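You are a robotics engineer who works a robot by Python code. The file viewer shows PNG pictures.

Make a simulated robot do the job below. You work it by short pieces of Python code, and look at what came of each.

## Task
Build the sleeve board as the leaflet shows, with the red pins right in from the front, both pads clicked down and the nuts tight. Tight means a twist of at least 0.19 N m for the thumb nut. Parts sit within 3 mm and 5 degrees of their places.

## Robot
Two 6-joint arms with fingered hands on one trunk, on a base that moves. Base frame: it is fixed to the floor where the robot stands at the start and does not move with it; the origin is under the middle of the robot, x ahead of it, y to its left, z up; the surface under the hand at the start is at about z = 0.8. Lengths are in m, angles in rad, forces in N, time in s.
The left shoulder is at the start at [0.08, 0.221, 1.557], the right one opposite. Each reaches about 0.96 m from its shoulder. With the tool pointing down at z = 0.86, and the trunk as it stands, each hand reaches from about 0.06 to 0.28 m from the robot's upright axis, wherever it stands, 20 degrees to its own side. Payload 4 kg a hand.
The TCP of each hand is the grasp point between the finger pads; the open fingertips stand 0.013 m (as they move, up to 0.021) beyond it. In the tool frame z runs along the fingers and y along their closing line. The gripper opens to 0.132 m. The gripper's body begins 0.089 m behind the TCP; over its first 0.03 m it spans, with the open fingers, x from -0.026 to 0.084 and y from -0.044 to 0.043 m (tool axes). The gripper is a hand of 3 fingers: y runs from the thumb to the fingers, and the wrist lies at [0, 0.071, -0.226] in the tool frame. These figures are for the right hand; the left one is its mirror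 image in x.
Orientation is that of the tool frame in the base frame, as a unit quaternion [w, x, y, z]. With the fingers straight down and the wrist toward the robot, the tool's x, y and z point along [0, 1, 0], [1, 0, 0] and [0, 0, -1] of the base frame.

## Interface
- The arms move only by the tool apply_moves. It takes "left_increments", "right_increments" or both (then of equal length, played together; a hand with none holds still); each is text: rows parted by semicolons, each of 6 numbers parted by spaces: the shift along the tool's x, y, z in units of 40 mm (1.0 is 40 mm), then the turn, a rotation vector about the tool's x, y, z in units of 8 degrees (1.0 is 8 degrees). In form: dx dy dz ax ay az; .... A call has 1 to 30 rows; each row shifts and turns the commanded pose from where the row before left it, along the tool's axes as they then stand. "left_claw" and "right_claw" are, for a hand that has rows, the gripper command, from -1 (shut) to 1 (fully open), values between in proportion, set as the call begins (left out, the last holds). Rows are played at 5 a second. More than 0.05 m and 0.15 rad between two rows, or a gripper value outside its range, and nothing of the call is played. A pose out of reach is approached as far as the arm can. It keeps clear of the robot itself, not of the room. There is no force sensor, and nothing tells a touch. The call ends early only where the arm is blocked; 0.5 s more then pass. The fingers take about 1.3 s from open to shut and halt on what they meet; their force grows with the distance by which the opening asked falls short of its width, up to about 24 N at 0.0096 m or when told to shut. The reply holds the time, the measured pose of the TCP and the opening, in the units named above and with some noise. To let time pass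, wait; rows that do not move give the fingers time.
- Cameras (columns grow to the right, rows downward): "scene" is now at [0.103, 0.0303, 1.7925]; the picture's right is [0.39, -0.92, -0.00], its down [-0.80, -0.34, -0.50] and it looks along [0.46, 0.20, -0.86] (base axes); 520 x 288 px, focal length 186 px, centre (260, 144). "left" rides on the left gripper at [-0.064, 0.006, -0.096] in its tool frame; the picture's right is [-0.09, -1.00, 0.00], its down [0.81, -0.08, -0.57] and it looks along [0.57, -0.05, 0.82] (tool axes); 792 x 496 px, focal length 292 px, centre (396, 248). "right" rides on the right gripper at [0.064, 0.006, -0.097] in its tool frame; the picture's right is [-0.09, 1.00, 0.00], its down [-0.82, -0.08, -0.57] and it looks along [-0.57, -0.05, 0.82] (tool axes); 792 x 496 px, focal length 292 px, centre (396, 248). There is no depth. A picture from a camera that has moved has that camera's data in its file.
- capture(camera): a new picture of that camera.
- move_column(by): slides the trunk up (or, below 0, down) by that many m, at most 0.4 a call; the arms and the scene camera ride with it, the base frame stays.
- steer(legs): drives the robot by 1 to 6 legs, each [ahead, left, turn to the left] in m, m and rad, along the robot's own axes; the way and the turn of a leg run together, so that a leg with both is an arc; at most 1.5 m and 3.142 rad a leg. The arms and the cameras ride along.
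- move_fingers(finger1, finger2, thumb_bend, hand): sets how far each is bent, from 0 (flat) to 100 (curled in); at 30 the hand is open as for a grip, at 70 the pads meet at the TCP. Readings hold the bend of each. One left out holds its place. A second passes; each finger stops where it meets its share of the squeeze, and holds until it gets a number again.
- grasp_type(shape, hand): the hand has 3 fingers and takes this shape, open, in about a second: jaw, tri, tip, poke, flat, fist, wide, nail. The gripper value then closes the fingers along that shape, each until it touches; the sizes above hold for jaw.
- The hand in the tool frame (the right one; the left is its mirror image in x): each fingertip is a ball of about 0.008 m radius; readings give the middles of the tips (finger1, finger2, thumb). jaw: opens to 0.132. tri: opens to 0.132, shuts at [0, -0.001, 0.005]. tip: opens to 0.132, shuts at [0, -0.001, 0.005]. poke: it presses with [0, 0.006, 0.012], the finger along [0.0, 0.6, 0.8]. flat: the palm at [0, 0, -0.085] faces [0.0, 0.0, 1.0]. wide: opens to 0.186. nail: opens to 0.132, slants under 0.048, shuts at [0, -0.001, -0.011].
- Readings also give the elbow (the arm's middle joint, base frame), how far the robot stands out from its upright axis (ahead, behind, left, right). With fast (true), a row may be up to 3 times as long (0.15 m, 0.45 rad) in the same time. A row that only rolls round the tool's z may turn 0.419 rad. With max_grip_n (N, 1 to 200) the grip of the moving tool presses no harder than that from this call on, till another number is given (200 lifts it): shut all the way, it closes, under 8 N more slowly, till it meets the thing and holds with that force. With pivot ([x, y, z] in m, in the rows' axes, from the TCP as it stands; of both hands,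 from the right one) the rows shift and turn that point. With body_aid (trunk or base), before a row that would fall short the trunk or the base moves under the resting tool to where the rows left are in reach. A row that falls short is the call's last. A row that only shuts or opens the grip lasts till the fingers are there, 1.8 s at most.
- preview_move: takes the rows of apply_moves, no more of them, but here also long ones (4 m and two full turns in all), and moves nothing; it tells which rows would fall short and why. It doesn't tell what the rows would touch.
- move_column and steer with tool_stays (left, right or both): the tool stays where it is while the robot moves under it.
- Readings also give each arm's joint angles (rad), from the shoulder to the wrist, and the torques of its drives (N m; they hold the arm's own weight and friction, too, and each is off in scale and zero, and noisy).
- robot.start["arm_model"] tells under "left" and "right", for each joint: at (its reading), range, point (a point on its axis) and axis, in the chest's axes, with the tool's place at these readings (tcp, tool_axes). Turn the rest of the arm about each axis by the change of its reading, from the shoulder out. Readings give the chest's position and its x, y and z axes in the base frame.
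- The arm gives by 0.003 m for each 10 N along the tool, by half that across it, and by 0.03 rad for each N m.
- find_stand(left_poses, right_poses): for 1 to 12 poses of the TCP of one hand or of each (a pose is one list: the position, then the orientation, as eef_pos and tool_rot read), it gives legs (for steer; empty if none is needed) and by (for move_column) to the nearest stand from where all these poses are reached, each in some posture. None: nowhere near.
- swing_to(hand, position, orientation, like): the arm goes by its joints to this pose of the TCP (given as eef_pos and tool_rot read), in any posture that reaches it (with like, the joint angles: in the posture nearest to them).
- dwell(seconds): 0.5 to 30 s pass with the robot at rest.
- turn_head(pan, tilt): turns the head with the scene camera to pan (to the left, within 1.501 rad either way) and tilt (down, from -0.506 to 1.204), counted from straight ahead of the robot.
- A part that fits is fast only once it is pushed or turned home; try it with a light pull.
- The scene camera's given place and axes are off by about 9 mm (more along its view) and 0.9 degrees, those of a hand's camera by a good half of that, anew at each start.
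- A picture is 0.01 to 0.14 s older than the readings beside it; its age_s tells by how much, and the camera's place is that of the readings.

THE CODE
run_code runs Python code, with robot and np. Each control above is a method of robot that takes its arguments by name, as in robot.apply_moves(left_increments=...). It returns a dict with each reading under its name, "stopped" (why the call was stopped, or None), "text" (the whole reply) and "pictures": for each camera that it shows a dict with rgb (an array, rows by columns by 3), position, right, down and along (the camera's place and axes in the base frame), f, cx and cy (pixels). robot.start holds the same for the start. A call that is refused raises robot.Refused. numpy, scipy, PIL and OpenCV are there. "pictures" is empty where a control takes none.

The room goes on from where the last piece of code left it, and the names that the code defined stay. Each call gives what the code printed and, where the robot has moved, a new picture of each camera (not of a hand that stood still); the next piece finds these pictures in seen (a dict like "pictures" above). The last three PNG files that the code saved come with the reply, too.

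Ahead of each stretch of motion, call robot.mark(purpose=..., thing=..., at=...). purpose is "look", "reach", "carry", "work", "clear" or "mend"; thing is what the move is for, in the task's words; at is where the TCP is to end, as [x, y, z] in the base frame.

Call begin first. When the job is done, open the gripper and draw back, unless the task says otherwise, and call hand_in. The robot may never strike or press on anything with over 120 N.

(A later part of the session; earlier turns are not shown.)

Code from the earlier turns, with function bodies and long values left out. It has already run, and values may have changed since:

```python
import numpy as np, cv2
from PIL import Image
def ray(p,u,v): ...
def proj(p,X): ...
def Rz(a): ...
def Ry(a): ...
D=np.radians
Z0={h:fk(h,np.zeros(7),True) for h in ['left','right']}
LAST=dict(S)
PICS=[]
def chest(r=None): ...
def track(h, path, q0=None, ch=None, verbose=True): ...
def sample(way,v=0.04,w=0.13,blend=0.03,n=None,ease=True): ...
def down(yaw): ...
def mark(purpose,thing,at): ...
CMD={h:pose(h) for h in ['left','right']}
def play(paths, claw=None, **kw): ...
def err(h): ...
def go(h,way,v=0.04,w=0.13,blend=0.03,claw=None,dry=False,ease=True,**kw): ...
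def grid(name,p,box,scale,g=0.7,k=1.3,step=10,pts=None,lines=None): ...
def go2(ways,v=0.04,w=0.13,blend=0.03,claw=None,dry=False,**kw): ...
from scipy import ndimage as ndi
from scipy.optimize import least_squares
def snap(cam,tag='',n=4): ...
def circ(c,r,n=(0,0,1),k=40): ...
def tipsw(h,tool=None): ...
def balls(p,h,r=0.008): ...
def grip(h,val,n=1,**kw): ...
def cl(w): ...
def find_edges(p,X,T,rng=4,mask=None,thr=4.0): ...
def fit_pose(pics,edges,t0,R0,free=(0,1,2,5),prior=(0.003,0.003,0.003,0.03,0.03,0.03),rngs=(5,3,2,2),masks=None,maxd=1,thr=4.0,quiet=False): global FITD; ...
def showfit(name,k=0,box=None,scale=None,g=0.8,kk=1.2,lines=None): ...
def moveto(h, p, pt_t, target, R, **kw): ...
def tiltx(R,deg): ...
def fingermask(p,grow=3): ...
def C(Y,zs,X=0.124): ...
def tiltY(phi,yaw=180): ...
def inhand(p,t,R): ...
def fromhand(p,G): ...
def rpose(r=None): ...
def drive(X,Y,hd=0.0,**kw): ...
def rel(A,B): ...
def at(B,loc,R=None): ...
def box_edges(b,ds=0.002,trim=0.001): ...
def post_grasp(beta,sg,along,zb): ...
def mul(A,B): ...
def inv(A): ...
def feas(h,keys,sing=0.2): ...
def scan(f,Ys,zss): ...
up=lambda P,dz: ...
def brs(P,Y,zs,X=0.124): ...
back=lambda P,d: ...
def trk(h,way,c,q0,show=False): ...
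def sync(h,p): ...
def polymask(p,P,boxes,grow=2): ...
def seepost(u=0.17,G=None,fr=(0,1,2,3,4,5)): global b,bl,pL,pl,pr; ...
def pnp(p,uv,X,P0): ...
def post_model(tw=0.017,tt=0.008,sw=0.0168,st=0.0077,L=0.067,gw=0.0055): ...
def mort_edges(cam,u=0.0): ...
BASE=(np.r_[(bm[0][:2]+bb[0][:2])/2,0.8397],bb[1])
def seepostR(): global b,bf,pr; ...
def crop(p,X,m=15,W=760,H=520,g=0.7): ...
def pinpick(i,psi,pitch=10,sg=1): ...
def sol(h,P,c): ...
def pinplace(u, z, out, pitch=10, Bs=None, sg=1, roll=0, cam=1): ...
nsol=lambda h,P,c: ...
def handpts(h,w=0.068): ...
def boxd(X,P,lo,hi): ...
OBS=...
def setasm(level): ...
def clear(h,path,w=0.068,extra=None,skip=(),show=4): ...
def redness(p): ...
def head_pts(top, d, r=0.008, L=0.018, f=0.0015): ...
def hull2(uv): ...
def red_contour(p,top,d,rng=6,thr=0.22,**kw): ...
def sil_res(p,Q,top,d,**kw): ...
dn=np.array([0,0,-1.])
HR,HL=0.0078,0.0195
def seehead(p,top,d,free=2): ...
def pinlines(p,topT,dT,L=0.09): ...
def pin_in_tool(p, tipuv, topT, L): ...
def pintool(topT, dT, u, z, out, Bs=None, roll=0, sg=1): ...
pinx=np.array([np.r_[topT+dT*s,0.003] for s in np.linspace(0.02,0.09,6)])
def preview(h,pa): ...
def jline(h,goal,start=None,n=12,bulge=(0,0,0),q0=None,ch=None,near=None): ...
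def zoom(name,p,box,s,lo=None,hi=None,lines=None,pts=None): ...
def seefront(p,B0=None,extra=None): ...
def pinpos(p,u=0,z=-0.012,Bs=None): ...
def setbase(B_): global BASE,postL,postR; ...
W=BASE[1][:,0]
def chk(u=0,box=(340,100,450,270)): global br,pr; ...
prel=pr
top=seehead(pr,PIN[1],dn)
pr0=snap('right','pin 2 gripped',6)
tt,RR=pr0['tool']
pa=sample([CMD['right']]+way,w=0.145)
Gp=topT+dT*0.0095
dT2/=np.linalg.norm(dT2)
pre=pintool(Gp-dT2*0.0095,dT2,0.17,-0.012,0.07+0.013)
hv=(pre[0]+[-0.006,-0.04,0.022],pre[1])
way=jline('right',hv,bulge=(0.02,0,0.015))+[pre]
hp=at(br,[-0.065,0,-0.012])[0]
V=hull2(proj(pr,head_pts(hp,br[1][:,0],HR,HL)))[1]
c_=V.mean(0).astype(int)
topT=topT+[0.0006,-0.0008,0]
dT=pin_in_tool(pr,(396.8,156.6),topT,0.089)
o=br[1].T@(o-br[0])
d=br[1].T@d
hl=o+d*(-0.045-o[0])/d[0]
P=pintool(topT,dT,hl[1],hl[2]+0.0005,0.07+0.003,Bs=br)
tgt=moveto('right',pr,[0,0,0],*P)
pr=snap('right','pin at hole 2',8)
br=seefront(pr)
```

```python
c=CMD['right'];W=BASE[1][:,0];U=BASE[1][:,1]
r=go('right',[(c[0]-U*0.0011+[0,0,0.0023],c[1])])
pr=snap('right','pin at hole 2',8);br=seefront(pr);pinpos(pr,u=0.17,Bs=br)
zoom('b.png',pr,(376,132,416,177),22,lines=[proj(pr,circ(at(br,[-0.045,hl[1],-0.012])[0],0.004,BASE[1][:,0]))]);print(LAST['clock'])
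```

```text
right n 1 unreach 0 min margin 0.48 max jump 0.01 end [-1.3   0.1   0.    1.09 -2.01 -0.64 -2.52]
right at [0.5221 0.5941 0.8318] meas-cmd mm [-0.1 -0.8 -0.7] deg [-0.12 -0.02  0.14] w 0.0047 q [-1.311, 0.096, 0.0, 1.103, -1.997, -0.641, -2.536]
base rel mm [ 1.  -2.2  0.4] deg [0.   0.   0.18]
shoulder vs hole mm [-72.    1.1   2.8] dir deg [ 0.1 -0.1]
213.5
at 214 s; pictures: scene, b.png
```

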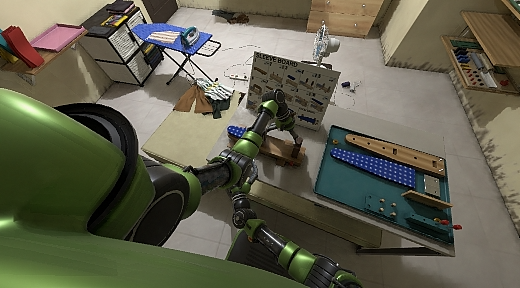

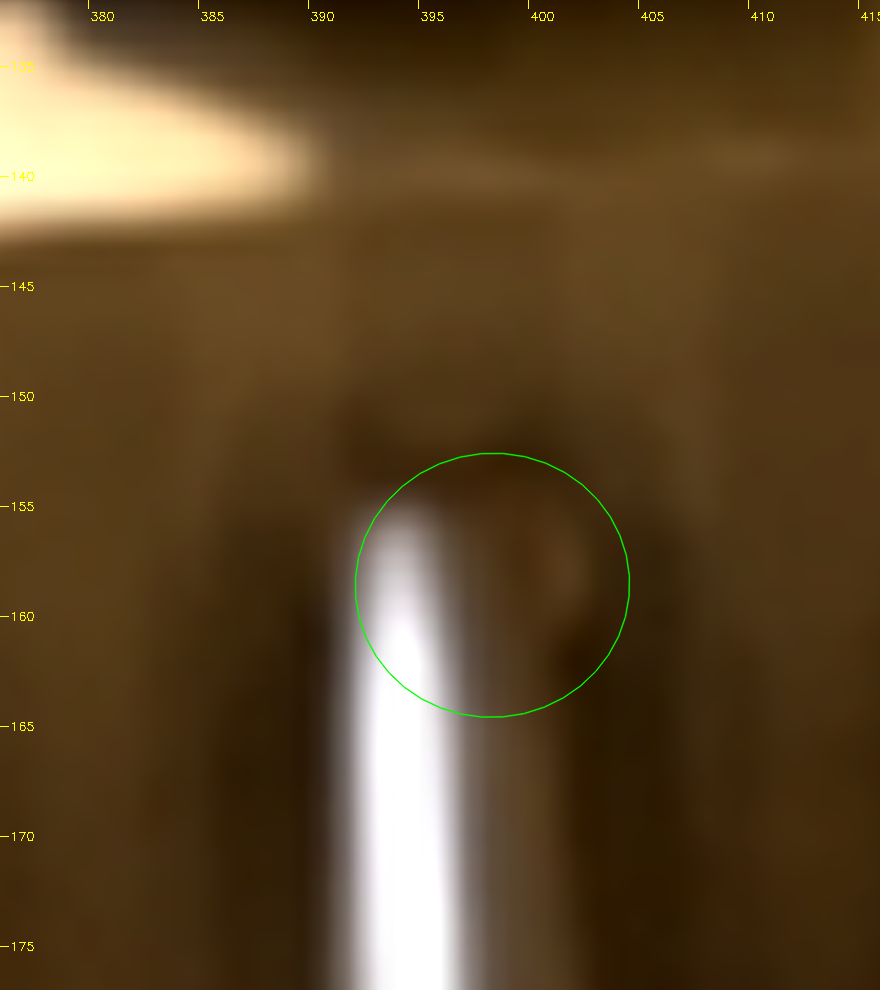

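```python
mark('work','second red pin',pintool(topT,dT,0.17,-0.012,0)[0])
c=CMD['right']
r=go('right',[(c[0]+W*0.009-U*0.0003+[0,0,-0.0005],c[1])],v=0.004,ease=False)
chk(u=0.17)
```

```text
right n 3 unreach 0 min margin 0.48 max jump 0.02 end [-1.28  0.11  0.    1.08 -2.04 -0.62 -2.5 ]
right at [0.5316 0.594  0.8325] meas-cmd mm [ 0.5 -0.8  0.5] deg [-0.21 -0.01  0.06] w 0.0047 q [-1.288, 0.103, 0.0, 1.096, -2.019, -0.621, -2.52]
base rel mm [-0.1 -1.   0.4] deg [ 0.    0.   -0.22]
shoulder vs hole mm [-62.9  -1.4   3.2] dir deg [ 0.6 -0. ]
at 215 s; pictures: scene, right, a.png
```

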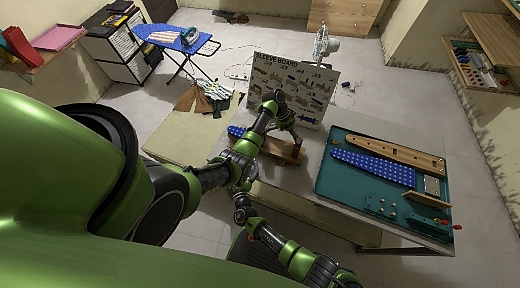

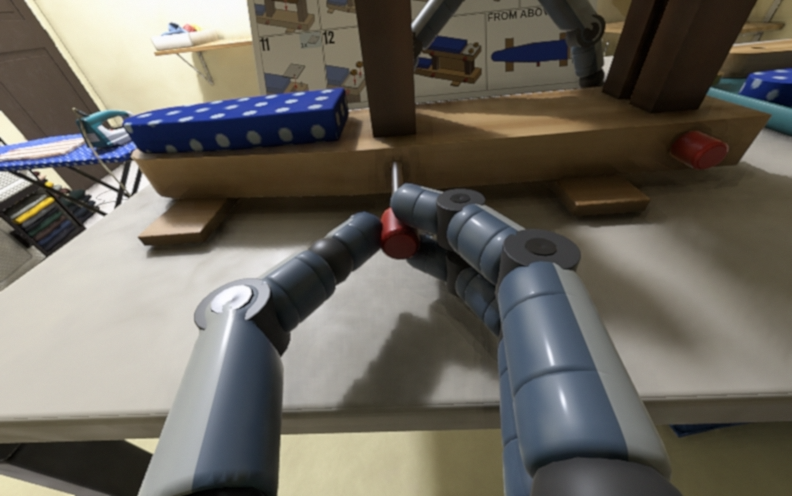

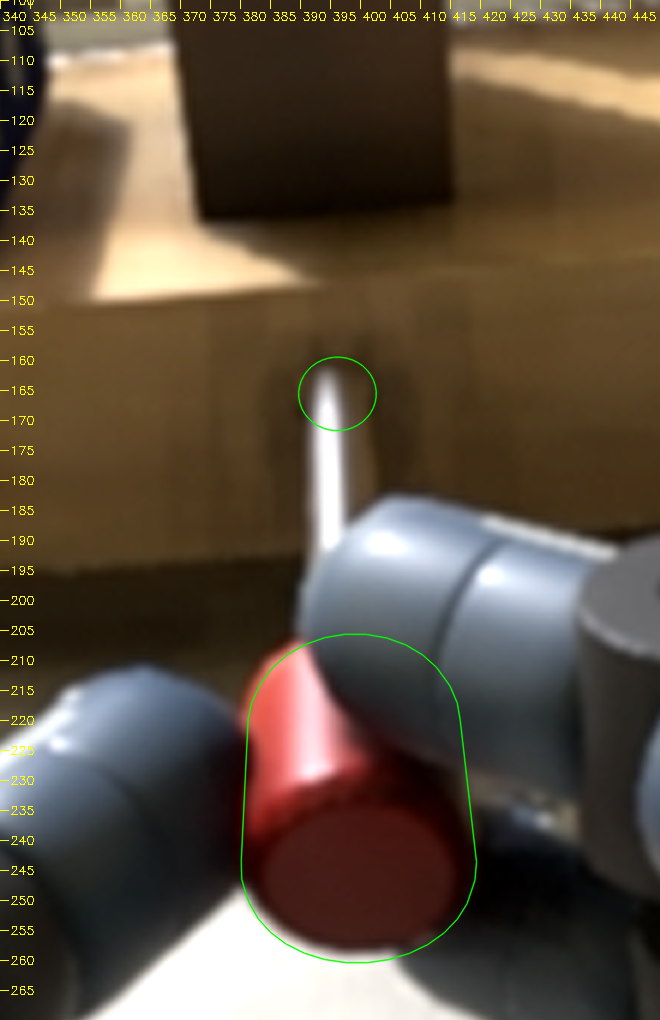

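```python
c=CMD['right'];d=U*0.0008+[0,0,-0.003]
r=go('right',[(c[0]+W*0.008+d,c[1]),(c[0]+W*0.028+d,c[1])],v=0.006,blend=0.004)
chk(u=0.17)
```

```text
right n 7 unreach 0 min margin 0.51 max jump 0.03 end [-1.21  0.15  0.    1.02 -2.13 -0.58 -2.42]
right at [0.5604 0.5958 0.8291] meas-cmd mm [ 1.2 -0.6  0.1] deg [-0.21 -0.01  0.06] w 0.0047 q [-1.218, 0.14, 0.0, 1.038, -2.119, -0.576, -2.433]
base rel mm [ 0.2 -1.4  0.5] deg [0.   0.   0.11]
shoulder vs hole mm [-33.6   0.4  -0.2] dir deg [ 0.2 -0.1]
at 216 s; pictures: scene, right, a.png
```

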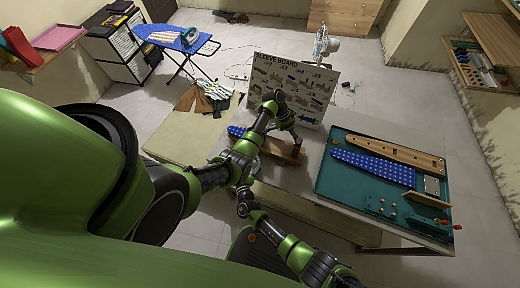

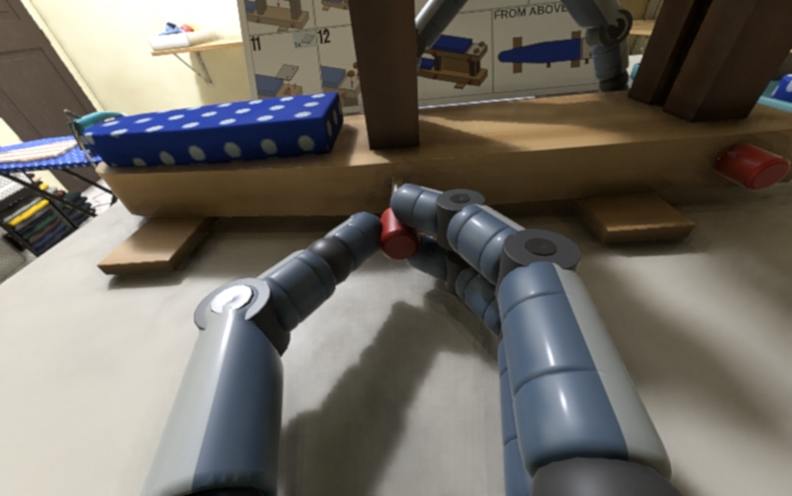

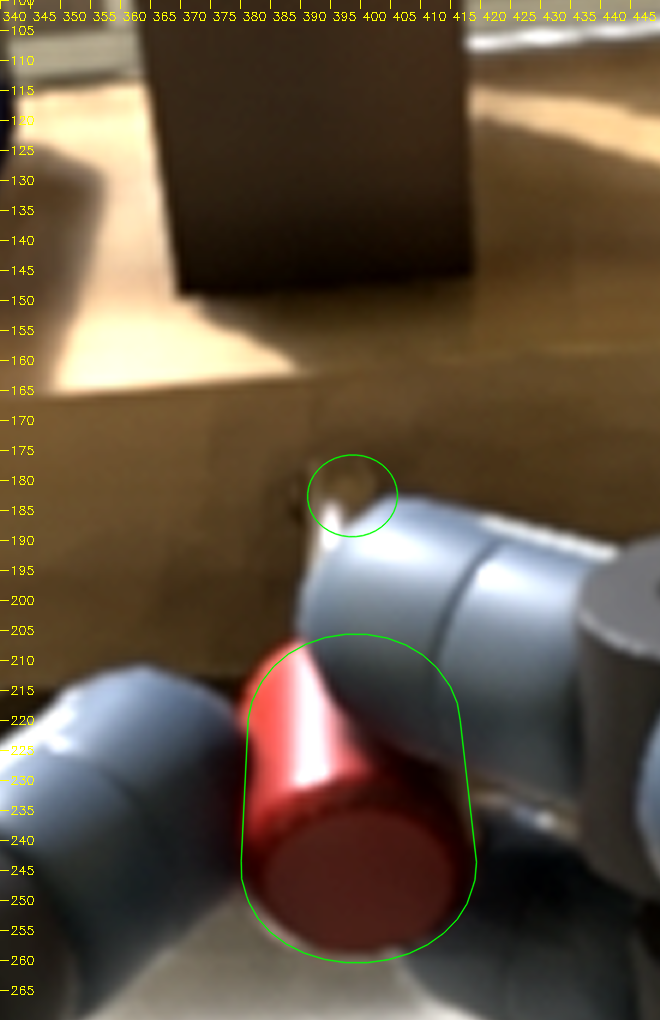

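```python
c=CMD['right']
r=go('right',[(c[0]+W*0.039+U*-0.0002+[0,0,-0.0003],c[1])],v=0.007)
chk(u=0.17,box=(340,130,450,290));err('left')
```

```text
right n 8 unreach 0 min margin 0.59 max jump 0.02 end [-1.12  0.2   0.    0.95 -2.27 -0.52 -2.3 ]
right at [0.595  0.5976 0.8282] meas-cmd mm [-3.1  0.5 -0.5] deg [-0.12 -0.02  0.3 ] w 0.0059 q [-1.136, 0.192, 0.0, 0.967, -2.248, -0.525, -2.318]
base rel mm [-0.1 -1.3 -0.6] deg [ 0.    0.   -0.69]
shoulder vs hole mm [-0.7  0.7 -0. ] dir deg [1. 0.]
left at [0.7124 0.5121 0.8223] meas-cmd mm [ 0.5  0.3 -1.4] deg [ 0.12 -0.41  0.2 ] w 0.1599 q [-0.017, 0.461, 0.0, 1.182, 0.702, -1.749, 1.679]
at 218 s; pictures: scene, right, a.png
```

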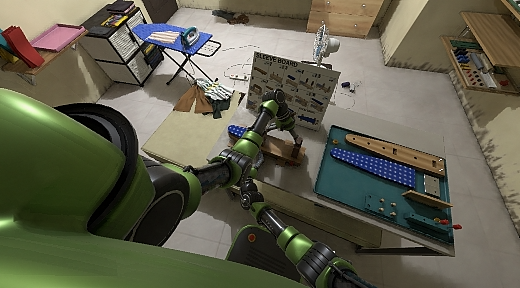

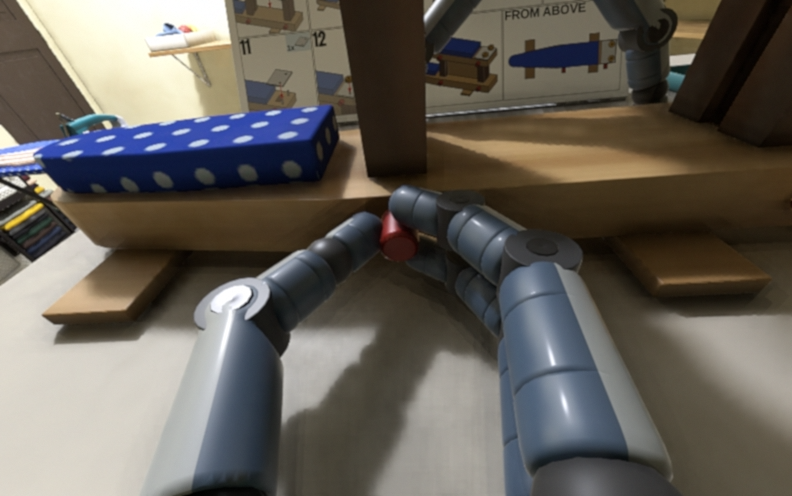

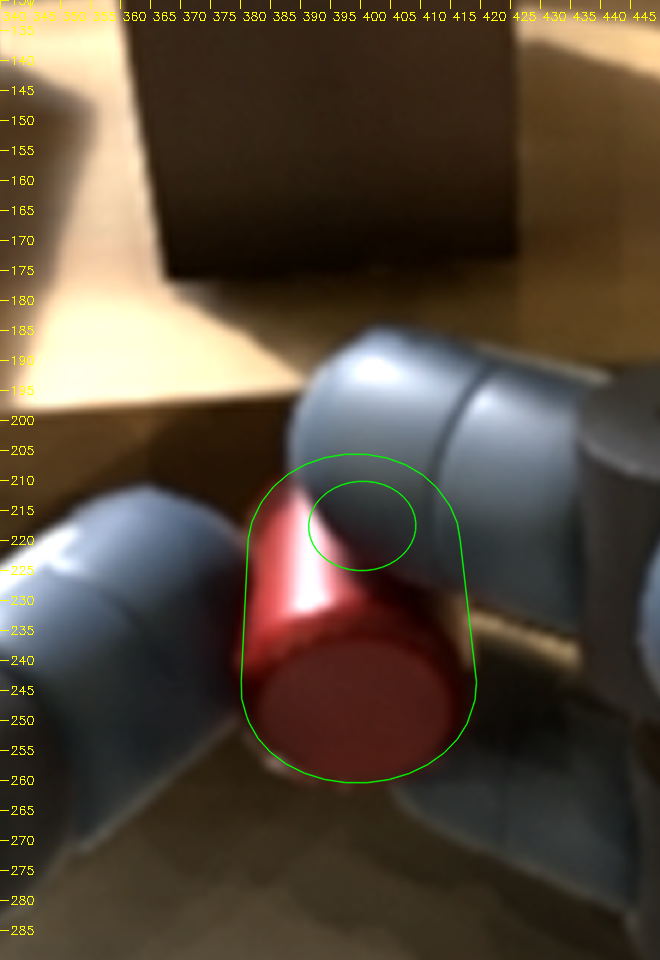

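```python
c=CMD['right']
mark('clear','second red pin',c[0]-W*0.04)
r=play({'right':[(c[0]-W*0.001,c[1]),(c[0]-W*0.002,c[1]),(c[0]-W*0.010,c[1]),(c[0]-W*0.026+[0,0,0.003],c[1]),(c[0]-W*0.040+[0,-0.006,0.012],c[1])]},{'right':cl(0.026)})
pr=snap('right','pin 2 released',8)
br=seefront(pr)
ln=[]
for u in (0,0.17):
    hp=at(br,[-0.065,u,-0.0126])[0];V=hull2(proj(pr,head_pts(hp,br[1][:,0],HR,HL)))[1];ln.append(np.vstack([V,V[:1]]))
zoom('a.png',pr,(330,140,440,280),7,lines=ln)
def headgap(p,B_,u,z=-0.0126):
    top=at(B_,[-0.065,u,z])[0];d=B_[1][:,0];x=np.zeros(2)
    for it in range(2):
        Q=red_contour(p,top+B_[1]@[x[0],x[1],0],d,r=HR,L=HL,thr=0.3)
        s=least_squares(lambda y:sil_res(p,Q,top+B_[1]@[y[0],y[1],0],d,r=HR,L=HL),x,loss='cauchy',f_scale=0.5,x_scale=0.001);x=s.x
    print('head offset w,u mm',(x*1e3).round(1),len(Q),np.median(np.abs(s.fun)).round(2))
headgap(pr,br,0.17);headgap(prel,seefront(prel),0)
```

```text
base rel mm [ 0.5 -2.1  0.1] deg [ 0.    0.   -0.81]
head offset w,u mm [0.8 1. ] 22 0.21
base rel mm [ 1.  -0.  -0.7] deg [ 0.  0. -0.]
head offset w,u mm [-0.4  0.8] 41 0.32
at 220 s; pictures: scene, right, a.png
```

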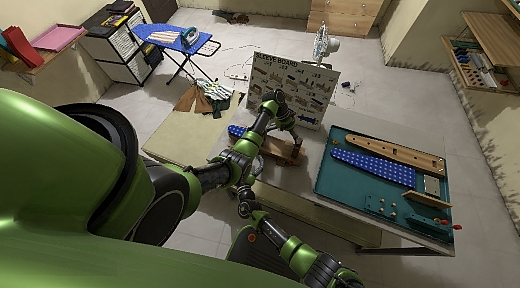

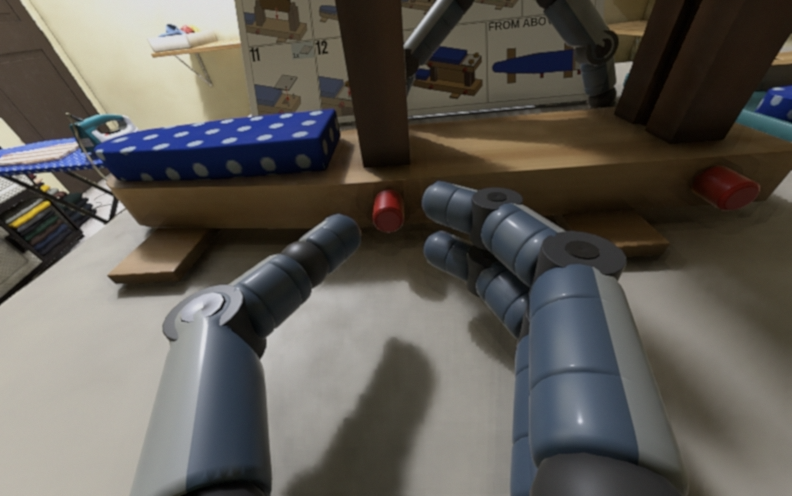

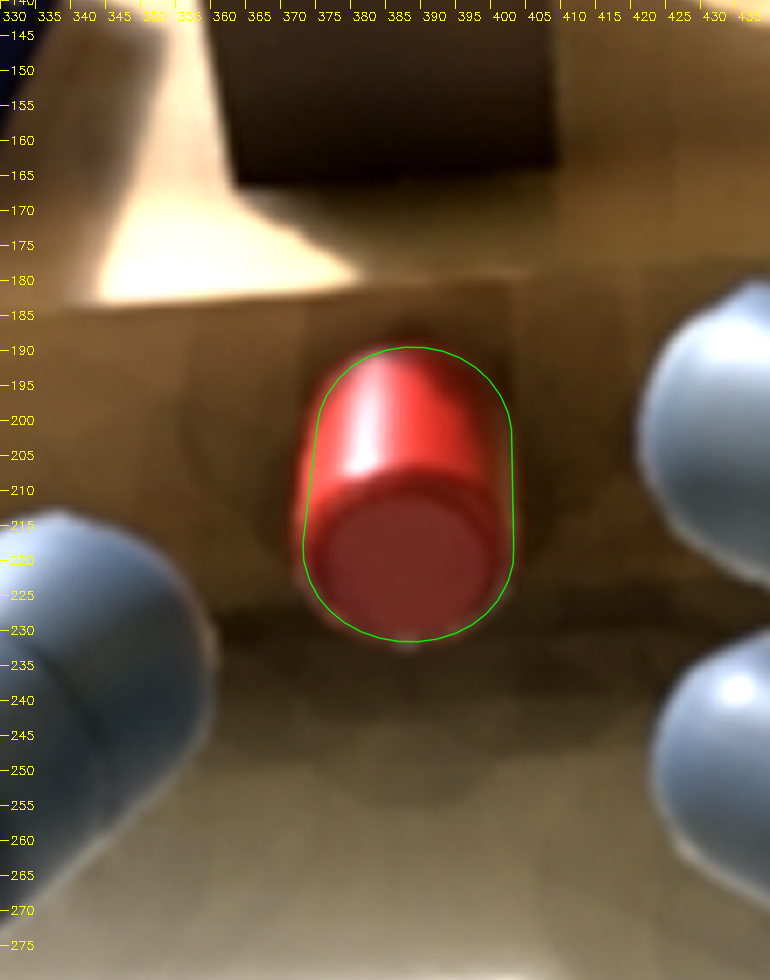

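```python
setbase((br[0]+[-0.0007,0.001,0],br[1]));print(BASE[0],np.degrees(np.arctan2(BASE[1][1,0],BASE[1][0,0])))
tag=lambda t,cam='right':[p for p in PICS if p['tag']==t and p['cam']==cam][-1]
pp=[PICS[1],PICS[11],PICS[54],tag('pin 2 lifted'),tag('pre pin'),tag('pin lifted')]
def boxlines(p,P,lo,hi):
    out=[]
    for ax in range(3):
        o=[i for i in range(3) if i!=ax]
        for s0 in (0,1):
            for s1 in (0,1):
                a=np.zeros(3);a[o[0]]=(lo,hi)[s0][o[0]];a[o[1]]=(lo,hi)[s1][o[1]];c=a.copy();a[ax]=lo[ax];c[ax]=hi[ax]
                out.append(proj(p,P[0]+np.array([a,c])@P[1].T))
    return out
def crop(p,X,m=15,W=760,H=520,g=0.7,lines=None,pts=None):
    uv=proj(p,X);box=[int(round(x)) for x in (max(0,uv[:,0].min()-m),max(0,uv[:,1].min()-m),min(792,uv[:,0].max()+m),min(496,uv[:,1].max()+m))]
    s=min(W/(box[2]-box[0]),H/(box[3]-box[1]));im=grid(None,p,box,s,g=g,step=20,lines=lines,pts=pts);o=np.zeros((H,W,3),np.uint8);o[:min(H,im.shape[0]),:min(W,im.shape[1])]=im[:H,:W];print(box,round(s,3));return o
def sheet(name,ims): 
    ims=list(ims)+[np.zeros_like(ims[0])]*(len(ims)%2);Image.fromarray(np.vstack([np.hstack(ims[i:i+2]) for i in range(0,len(ims),2)])).save(name)
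PN=(np.array([0.657,-0.1365,0.804]),Rz(0.0176));lo,hi=(-0.005,-0.076,0),(0.005,0.076,0.06)
Xb=np.array([[x,y,z] for x in (0.65,0.665) for y in (-0.06,-0.215) for z in (0.8,0.89)])
sheet('a.png',[crop(p,Xb,lines=boxlines(p,PN,lo,hi)) for p in pp[:4]])
```

```text
[0.6586 0.4245 0.8397] 0.6267363153576272
[469, 0, 581, 261] 1.992
[593, 72, 792, 246] 2.989
[334, 128, 530, 271] 3.636
[192, 135, 442, 307] 3.023
at 220 s; pictures: a.png
```

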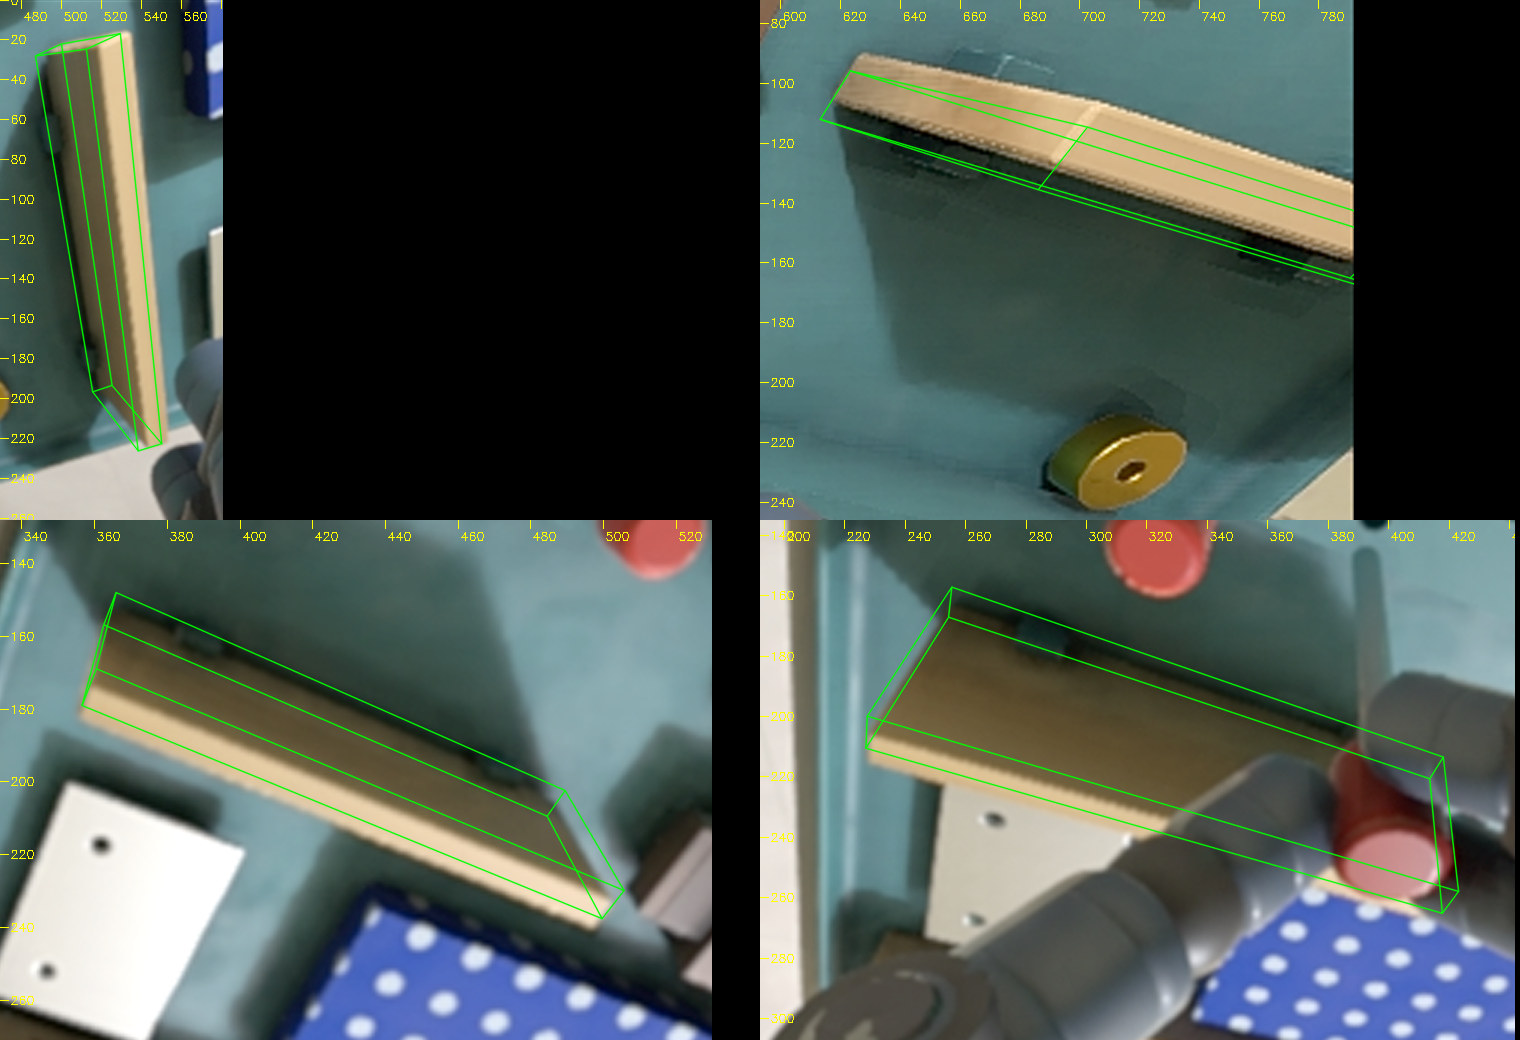

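```python
def fit_par(pics,model,x0,prior,masks=None,rngs=(6,4,3,2,2),thr=3.0,quiet=False):
    # model(x,cam,vis) -> X,T,(visible if vis)
    x0=np.array(x0,float);x=x0.copy();prior=np.array(prior,float);masks=masks or [fingermask(p) for p in pics]
    for rng in rngs:
        dat=[]
        for p,m in zip(pics,masks):
            X,T,v=model(x,p['position'],True);i=np.nonzero(v)[0]
            q,nv,ok=find_edges(p,X[i],T[i],rng,m,thr);dat.append((p,i[ok],q[ok],nv[ok]))
        def res(y):
            X=model(y,None,False)[0]
            return np.r_[np.concatenate([((proj(p,X[i])-q)*nv).sum(1) for p,i,q,nv in dat]),(y-x0)/prior]
        s=least_squares(res,x,loss='cauchy',f_scale=max(0.4,rng/4),x_scale=0.001);x=s.x
    r=s.fun[:-len(x)];sd=np.sqrt(np.diag(np.linalg.inv(s.jac.T@s.jac)))
    if not quiet: print('x',x.round(4),'n',len(r),'inl',(np.abs(r)<0.7).sum(),'med',np.median(np.abs(r)).round(2),'sd',(sd*1e3).round(2))
    X=model(x,None,False)[0]
    global FITD;FITD=[(p,X[i],q) for p,i,q,nv in dat]
    return x
ue=box_edges(((-1,-1,-1),(1,1,1)),0.05,0.06);UX=np.array([a for a,b in ue]);UT=np.array([b for a,b in ue])
def boxmodel(P,half,cam,vis):
    L=UX*half;X=P[0]+L@P[1].T;T=UT@P[1].T
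    if not vis: return X,T,None
    c=P[1].T@(cam-P[0]);v=((np.abs(np.abs(UX)-1)<1e-9)&(np.sign(UX)*c>half)).any(1)
    return X,T,v
def panel_model(x,cam,vis):
    R=Rz(x[2])@Ry(x[3]);return boxmodel((np.array([x[0],x[1],0.804])+R@[0,0,x[6]/2],R),np.array([x[4],x[5],x[6]])/2,cam,vis)
mks=[fingermask(p)|ndi.binary_dilation(redness(p)>0.22,iterations=3) for p in pp]
xp=fit_par(pp,panel_model,[0.660,-0.1365,0.0176,0,0.01,0.15,0.06],[0.005,0.005,0.02,0.03,0.003,0.005,0.01],masks=mks)
R=Rz(xp[2])@Ry(xp[3]);PN=(np.array([xp[0],xp[1],0.804])+R@[0,0,xp[6]/2],R);PH=xp[4:7]/2
sheet('a.png',[crop(p,Xb,lines=boxlines(p,PN,-PH,PH)) for p in pp[:4]])
```

```text
x [ 0.6614 -0.1367  0.0232 -0.0132  0.0097  0.1521  0.0601] n 1118 inl 708 med 0.52 sd [0.14 0.09 1.28 2.73 0.12 0.16 0.15]
[469, 0, 581, 261] 1.992
[593, 72, 792, 246] 2.989
[334, 128, 530, 271] 3.636
[192, 135, 442, 307] 3.023
at 220 s; pictures: a.png
```

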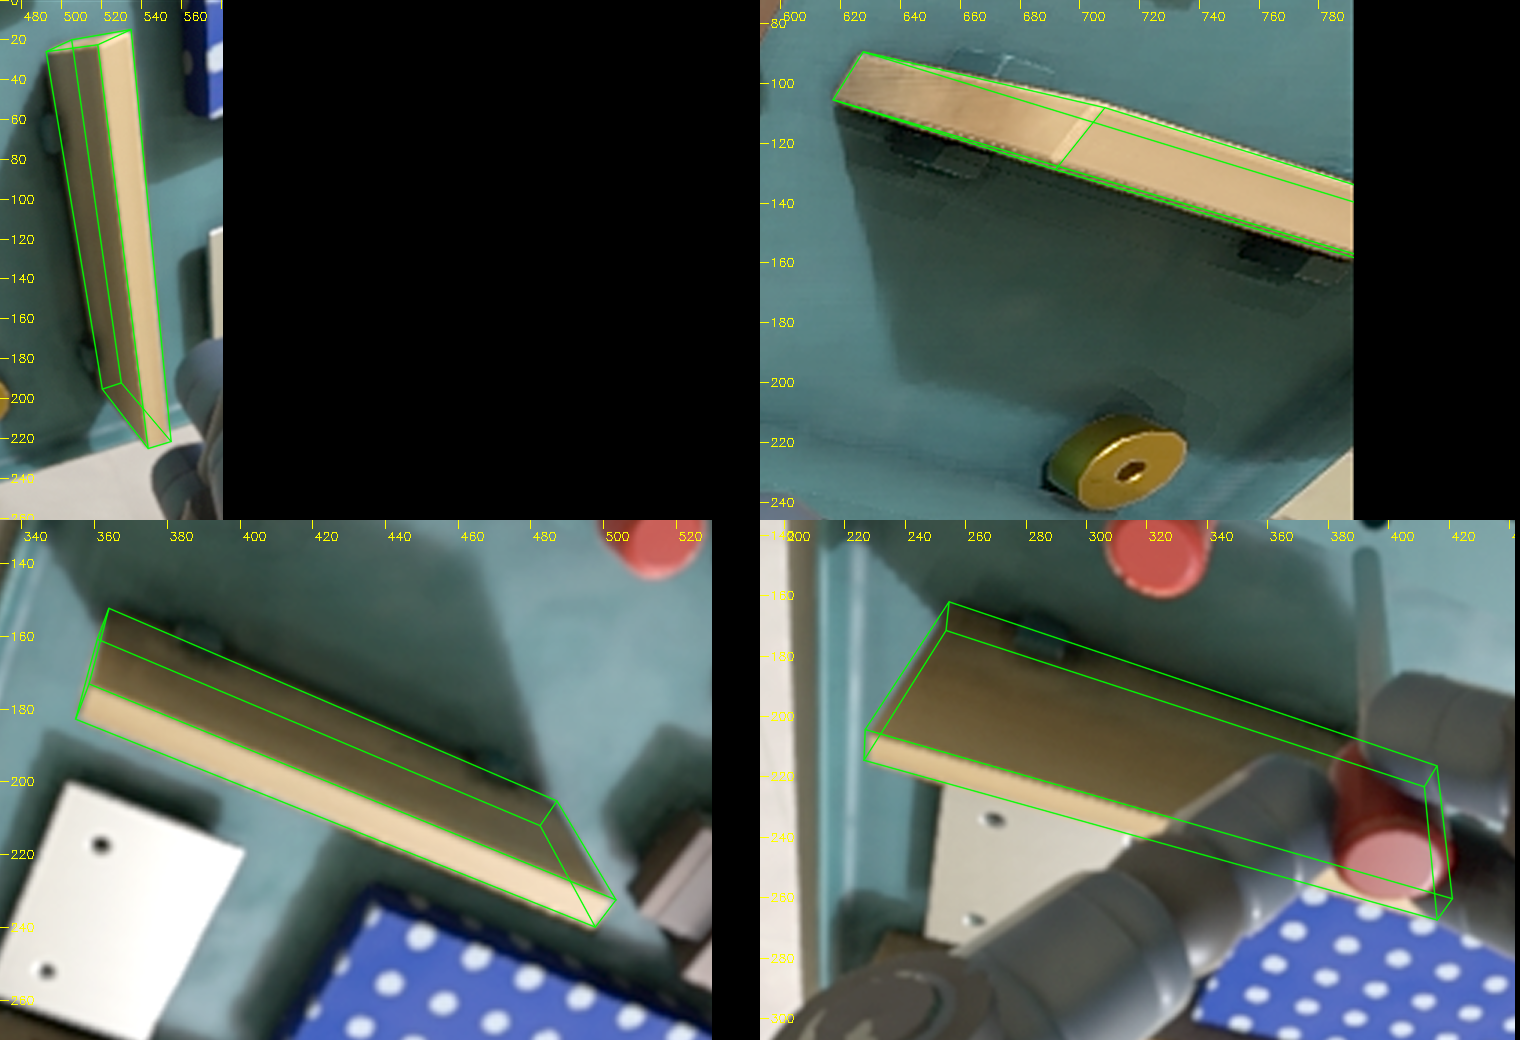

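```python
print(Z0['right'][1].T@(Z0['right'][2][4]-Z0['right'][0]))
PNg=at(BASE,[0,0.085,0.030])
for yaw in (0,180):
    Gt=(np.array([0,0,0.030-0.009]),down(yaw))
    pk=mul(PN,Gt);pg=mul(PNg,Gt)
    print('yaw',yaw,'pick');scan(lambda Y,zs:feas('right',[(*pk,C(Y,zs)),(*up(pk,0.04),C(Y,zs))]),np.arange(-0.15,0.5,0.07),[1.34,1.38,1.44,1.5,1.55,1.585])
    print('yaw',yaw,'place');scan(lambda Y,zs:feas('right',[(*up(pg,0.125),C(Y,zs)),(*pg,C(Y,zs))]),np.arange(0.13,0.7,0.07),[1.34,1.38,1.44,1.5,1.55,1.585])
```

```text
[-0.      0.0707 -0.2257]
yaw 0 pick
       -0.15  -0.08  -0.01   0.06   0.13   0.20   0.27   0.34   0.41   0.48
 1.34    .      .      .      .      .      .      .      .      .   -0.15n
 1.38    .      .      .      .      .      .      .      .      .      .  
 1.44    .      .      .      .      .      .      .   -0.18n -0.04p    .  
 1.50 -0.02n -0.12n -0.18p    .      .   -0.16n -0.09n -0.07n    .      .  
 1.55    .      .    0.00n -0.03n -0.02n  0.02n    .      .      .      .  
 1.58    .      .      .      .      .      .      .      .      .      .  
yaw 0 place
        0.13   0.20   0.27   0.34   0.41   0.48   0.55   0.62   0.69
 1.34    .      .      .      .      .      .      .      .      .  
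 1.38    .      .      .      .      .      .      .      .      .  
 1.44    .      .      .      .      .      .      .      .      .  
 1.50    .      .      .      .      .      .      .      .      .  
 1.55    .      .      .      .      .      .      .      .      .  
 1.58    .      .      .      .      .      .      .      .      .  
yaw 180 pick
       -0.15  -0.08  -0.01   0.06   0.13   0.20   0.27   0.34   0.41   0.48
 1.34  0.32n  0.19n  0.04n -0.11n -0.02n  0.13n  0.27n  0.39n  0.51n  0.59n
 1.38  0.35n  0.21n  0.06n -0.10n -0.01n  0.16n  0.30n  0.44n  0.56n  0.68n
 1.44  0.41n  0.26n  0.09n -0.10n  0.01n  0.20n  0.36n  0.50n  0.64n  0.68n
 1.50  0.48n  0.31n  0.12n -0.09n  0.03n  0.24n  0.42n  0.58n  0.70n  0.39n
 1.55  0.55n  0.37n  0.16n -0.09n  0.06n  0.29n  0.49n  0.58n  0.44n    .  
 1.58  0.44n  0.41n  0.19n -0.08n  0.08n  0.34n  0.44n  0.46n  0.10p    .  
yaw 180 place
        0.13   0.20   0.27   0.34   0.41   0.48   0.55   0.62   0.69
 1.34    .    0.41n  0.41n  0.34n  0.29n  0.24n  0.14n  0.03n -0.08n
 1.38    .    0.24n  0.48n  0.42n  0.38n  0.28n  0.17n  0.05n -0.07n
 1.44    .      .    0.51n  0.55n  0.45n  0.33n  0.21n  0.08n -0.06n
 1.50    .      .    0.14n  0.61n  0.51n  0.39n  0.26n  0.11n -0.05n
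 1.55    .      .      .    0.33n  0.57n  0.44n  0.30n  0.14n -0.04n
 1.58    .      .      .      .    0.47n  0.48n  0.33n  0.16n -0.03n
at 220 s; pictures: none, as the robot has not moved
```

```python
OBS['panel']=(PN,-PH,PH);OBS['h0']=(BASE,(-0.066,-0.008,-0.02),(-0.045,0.008,-0.004));OBS['h1']=(BASE,(-0.066,0.162,-0.02),(-0.045,0.178,-0.004))
Rg=tiltY(-15);Gt=(np.array([0,0,0.030-0.0125])-Rg@[0,-0.0004,0.0045],Rg)
pkP=mul(PN,Gt);pgP=mul(PNg,Gt)
scan(lambda Y,zs:feas('right',[(*pkP,C(Y,zs)),(*up(pkP,0.06),C(Y,zs))]),np.arange(-0.16,0.03,0.03),[1.38])
scan(lambda Y,zs:feas('right',[(*up(pgP,0.125),C(Y,zs)),(*pgP,C(Y,zs))]),np.arange(0.2,0.5,0.04),[1.38])
Y1=-0.08;dY=Y1-rpose()[0][1]
gR=(pkP[0]+[0,-dY,0.05],pkP[1])
s1=(CMD['right'][0]+[-0.02,-0.04,0.03],CMD['right'][1])
wayR=[s1]+jline('right',gR,start=s1,bulge=(-0.05,-0.05,0.02))
c=CMD['left'];parkL=(np.array([0.56,0.87,1.05]),down(150))
wayL=[(c[0]+[0.012,0,0.03],c[1]),(np.array([0.72,0.53,0.975]),down(95)),(np.array([0.68,0.66,1.01]),down(125)),parkL]
pa=go2({'right':wayR,'left':wayL},dry=True,w=0.145)
clear('right',pa['right'],w=0.026);clear('left',pa['left'],w=0.16)
def armpts(h,q,ch=None):
    c,Rc=ch or chest();p0,R0,pts,axs=Z0[h];sg=1 if h=='left' else -1
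    Ra=Rz(sg*q[0]);sh=pts[1];el=sh+Ra@Ry(-q[1])@(pts[2]-pts[1]);wr=el+Ra@Ry(-(q[1]+q[3]))@(pts[4]-pts[2])
    return [c+Rc@x for x in (sh,el,wr)]
def armsph(h,P,q,w=0.06,ch=None):
    sh,el,wr=armpts(h,q,ch);H=handpts(h,w)
    return np.vstack([np.c_[P[0]+H[:,:3]@P[1].T,H[:,3]]]+[np.r_[a+(b-a)*t,0.06] for a,b in ((sh,el),(el,wr)) for t in np.linspace(0,1,7)])
def armgap(pa,ch=None,q0=None):
    o={h:track(h,pa[h],verbose=False,ch=ch,q0=None if q0 is None else q0[h]) for h in pa};best=[]
    for i in range(len(pa['left'])):
        A=armsph('left',pa['left'][i],o['left'][i][0],ch=ch);B_=armsph('right',pa['right'][i],o['right'][i][0],ch=ch)
        best.append((np.linalg.norm(A[:,None,:3]-B_[None,:,:3],axis=2)-A[:,None,3]-B_[None,:,3]).min())
    print('arm gap mm',np.round(np.array(best)*1e3).astype(int))
armgap(pa)
```

```text
-0.16  -0.13  -0.10  -0.07  -0.04  -0.01   0.02
 1.38  0.32n  0.28p  0.25p  0.22p  0.19p  0.15p  0.11p
        0.20   0.24   0.28   0.32   0.36   0.40   0.44   0.48
 1.38    .      .    0.40n  0.38n  0.35n  0.33p  0.31p  0.31p
right n 17 unreach 0 min margin 0.17 max jump 0.15 end [-0.53  0.22  0.    1.76 -0.52 -1.41 -2.8 ]
left n 17 unreach 0 min margin -0.04 max jump 0.13 end [ 0.81  0.38  0.    2.02  0.78 -2.05  2.31]
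clear [('table', 25, 0.0, 7), ('h1', 27, 0.0, 10), ('post0', 30, 9.5, 12), ('ten0', 34, 10.5, 13)]
clear [('base', -1, 0.0, 10), ('post1', 13, 3.0, 0), ('spad', 15, 0.0, 2), ('post0', 16, 0.0, 12)]
arm gap mm [ 64  60  58  71  90 104 106 104 106 115 133 158 190 224 260 288 300]
at 220 s; pictures: none, as the robot has not moved
```

```python
parkL=(np.array([0.59,0.86,1.025]),down(172))
wayL=[(c[0]+[0.012,0,0.03],c[1]),(np.array([0.72,0.53,0.965]),down(95)),(np.array([0.69,0.66,0.995]),down(130)),parkL]
pa=go2({'right':wayR,'left':wayL},dry=True,w=0.145);clear('left',pa['left'][2:],w=0.16)
o=track('left',pa['left']);assert min(x[1] for x in o)>0.02
mark('reach','panel',pkP[0])
r=go2({'right':wayR,'left':wayL},w=0.145,claw={'right':cl(0.024)})
pr=snap('right','beside base',6);pl=snap('left','park',6)
r=drive(0.12,Y1,0.0)
pr=snap('right','pre panel',6);pl=snap('left','park',4);sync('right',pr);sync('left',pl)
def panel_edges(cam):
    v=((np.abs(np.abs(UX)-1)<1e-9)&(np.sign(UX)*cam>PH)).any(1);return list(zip((UX*PH)[v],UT[v]))
b=fit_pose([pr],panel_edges,*PN,free=(0,1,5),prior=(0.003,0.003,0.001,0.01,0.01,0.02),thr=2.5);showfit('a.png',lines=balls(pr,'right'));rel(b,PN)
```

```text
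right n 17 unreach 0 min margin 0.17 max jump 0.15 end [-0.53  0.22  0.    1.76 -0.52 -1.41 -2.8 ]
left n 17 unreach 0 min margin 0.11 max jump 0.14 end [ 0.72  0.32  0.    2.03  0.52 -1.8   2.56]
clear [('post1', 12, 1.0, 0), ('ten1', 22, 1.5, 0), ('leaflet', 23, 0.0, 20), ('post0', 25, 0.0, 12)]
left n 17 unreach 0 min margin 0.11 max jump 0.14 end [ 0.72  0.32  0.    2.03  0.52 -1.8   2.56]
right n 17 unreach 0 min margin 0.17 max jump 0.15 end [-0.53  0.22  0.    1.76 -0.52 -1.41 -2.8 ]
left n 17 unreach 0 min margin 0.11 max jump 0.14 end [ 0.72  0.32  0.    2.03  0.52 -1.8   2.56]
right at [0.6619 0.3164 0.9065] meas-cmd mm [ 1.6 -1.9  0.6] deg [-0.25 -0.07  0.26] w 0.0246 q [-0.529, 0.211, 0.0, 1.773, -0.517, -1.424, -2.812]
left at [0.5905 0.8595 1.0242] meas-cmd mm [ 0.5 -0.5 -0.8] deg [-0.1  -0.06 -0.29] w 0.1569 q [0.719, 0.318, 0.0, 2.044, 0.529, -1.824, 2.559]
robot [ 0.1198 -0.0859] 0.4 None
left at [0.5885 0.4058 1.0232] meas-cmd mm [ 5.  -0.6 -1.8] deg [-0.06 -0.32 -0.22] w 0.1569 q [0.721, 0.316, 0.0, 2.047, 0.527, -1.815, 2.562]
right at [ 0.6642 -0.1349  0.9067] meas-cmd mm [ 3.4 -0.5  0.8] deg [-0.25 -0.02 -0.07] w 0.0246 q [-0.527, 0.213, 0.0, 1.773, -0.513, -1.428, -2.813]
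fit d mm [0.82 0.96 0.  ] deg [ 0.    0.   -0.39] n 136 inl 105 med 0.21 sd [0.08 0.08 1.98]
rel mm [ 0.8  0.9 -0. ] deg [-0.01  0.   -0.39]
at 227 s; pictures: scene, right, left, a.png
```

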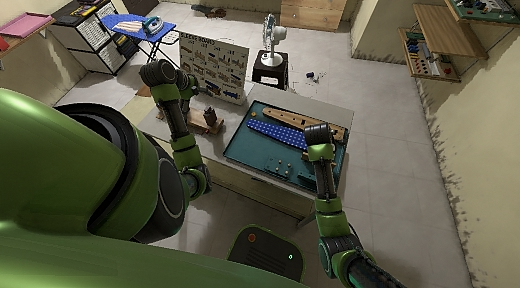

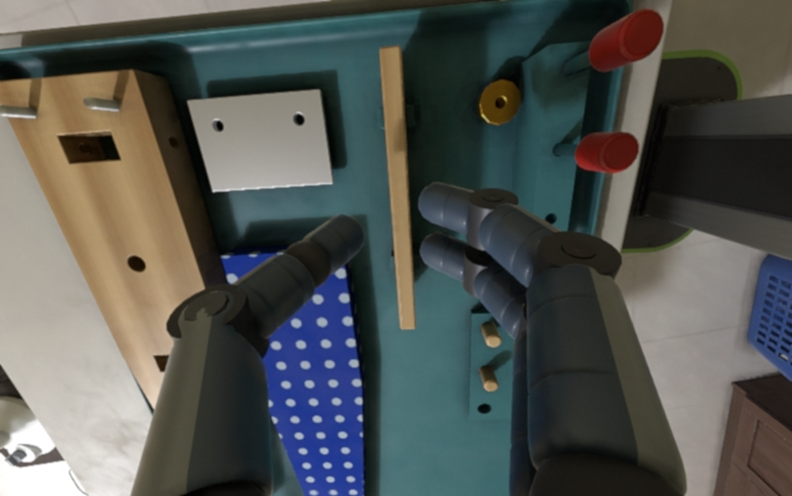

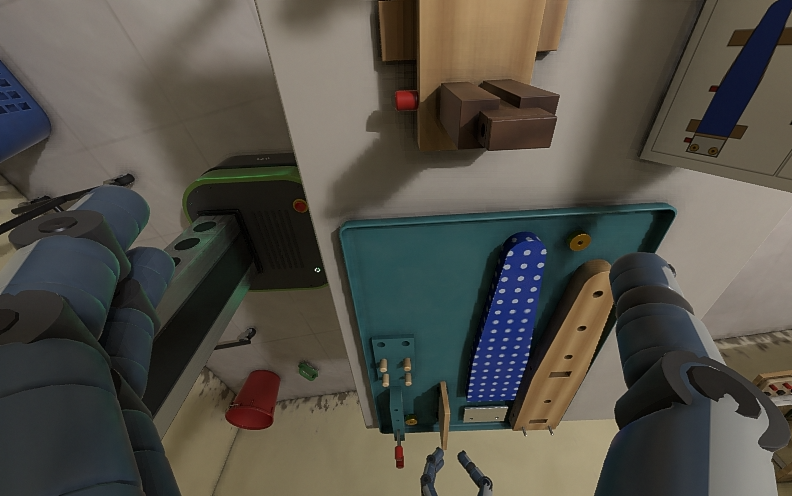

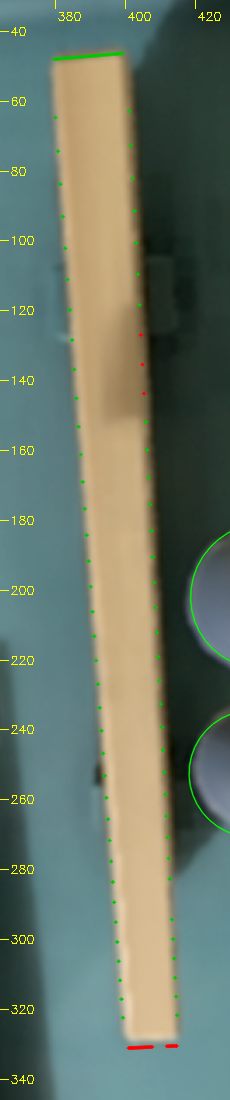

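```python
PN=(np.array([b[0][0],-0.1365,0.834]),Rz(np.arctan2(b[1][1,0],b[1][0,0])));PH=np.array([0.0049,0.076,0.030])
Rg=tiltx(tiltY(-15),-3.5);Gt=(np.array([0,0,0.030-0.014])-Rg@[0,-0.0004,0.0042],Rg)
pkP=mul(PN,Gt)
r=go('right',[moveto('right',pr,[0,0,0],*pkP)],v=0.025)
pr=snap('right','at panel',6)
b=fit_pose([pr],panel_edges,*PN,free=(0,1,5),prior=(0.003,0.001,0.001,0.01,0.01,0.02),thr=2.5);showfit('a.png',lines=balls(pr,'right'));rel(b,PN)
print(((tipsw('right',pr['tool'])-b[0])@b[1]*1e3).round(1))
```

```text
right n 4 unreach 0 min margin 0.21 max jump 0.05 end [-0.51  0.23  0.    1.6  -0.5  -1.35 -2.74]
right at [ 0.6622 -0.1371  0.8543] meas-cmd mm [ 0.6 -1.6  0.2] deg [ 0.18  0.23 -0.02] w 0.0246 q [-0.515, 0.222, 0.0, 1.62, -0.494, -1.37, -2.744]
fit d mm [-0.16 -1.07  0.  ] deg [0.   0.   0.07] n 108 inl 97 med 0.15 sd [0.06 0.12 1.78]
rel mm [-0.2 -1.1  0. ] deg [0.   0.   0.07]
[[-19.7 -12.5  19.6]
 [-18.6  11.2  13.1]
 [ 21.3  -1.2  14.4]]
at 228 s; pictures: scene, right, a.png
```

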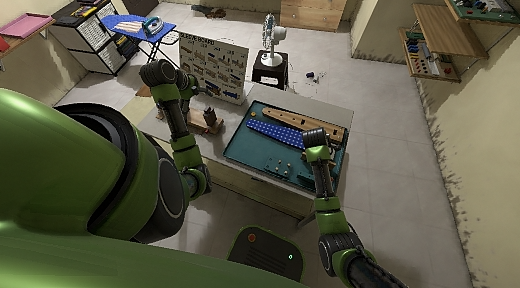

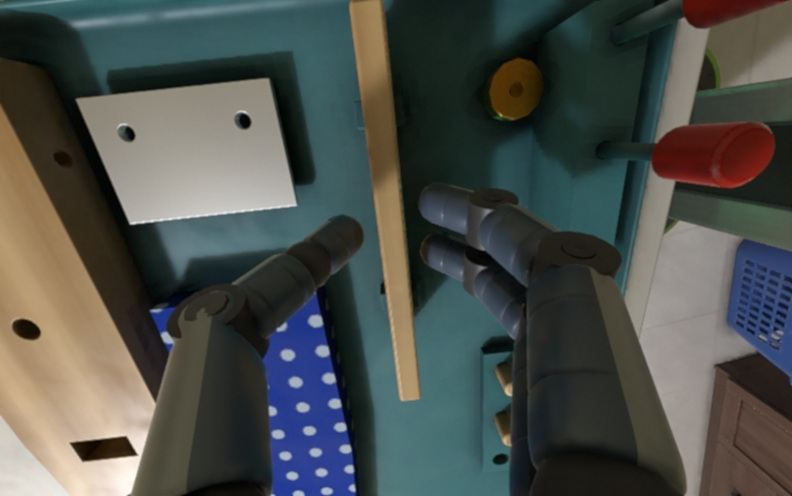

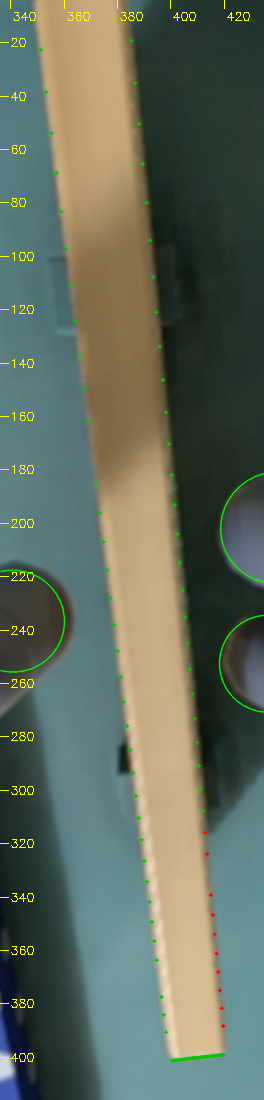

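```python
c=CMD['right']
r=play({'right':[(c[0]+[-0.0006,0,0],c[1])]})
r=grip('right',-1,max_grip_n=14)
pr0=snap('right','panel gripped',6)
mark('carry','panel',pgP[0])
c=CMD['right']
r=go('right',[up(c,0.04)],v=0.018)
pr=snap('right','panel lifted',6)
GinP=inhand(pr0,*PN);print('camera in panel frame',PN[1].T@(pr0['position']-PN[0]))
b=fit_pose([pr],panel_edges,*fromhand(pr,GinP),free=(0,4,5),prior=(0.003,0.001,0.001,0.01,0.03,0.02),thr=2.5);showfit('a.png',box=(330,0,450,420),scale=2.6);rel(inhand(pr,*b),GinP)
print(((tipsw('right',pr['tool'])-b[0])@b[1]*1e3).round(1))
```

```text
right w 0.0078 [[0.0115, 0.0106, 0.0051], [-0.012, 0.0107, 0.0051], [0.0006, -0.0109, 0.003]] [68.0, 68.0, 68.0] t 229.9
right n 4 unreach 0 min margin 0.21 max jump 0.03 end [-0.52  0.26  0.    1.68 -0.49 -1.45 -2.79]
right at [ 0.6597 -0.1388  0.8941] meas-cmd mm [-1.4 -3.4  0. ] deg [ 0.09  0.16 -0.01] w 0.0077 q [-0.513, 0.241, 0.0, 1.714, -0.487, -1.468, -2.8]
camera in panel frame [-0.0023 -0.0371  0.1327]
fit d mm [-4.39  0.    0.  ] deg [0.   3.66 0.42] n 181 inl 115 med 0.49 sd [0.06 2.85 0.97]
rel mm [-4.4  0.1  0. ] deg [0.06 3.66 0.42]
[[ -9.5 -12.1  19.2]
 [ -9.1  10.6  13.1]
 [ 12.2  -1.5  18.4]]
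at 231 s; pictures: scene, right, a.png
```

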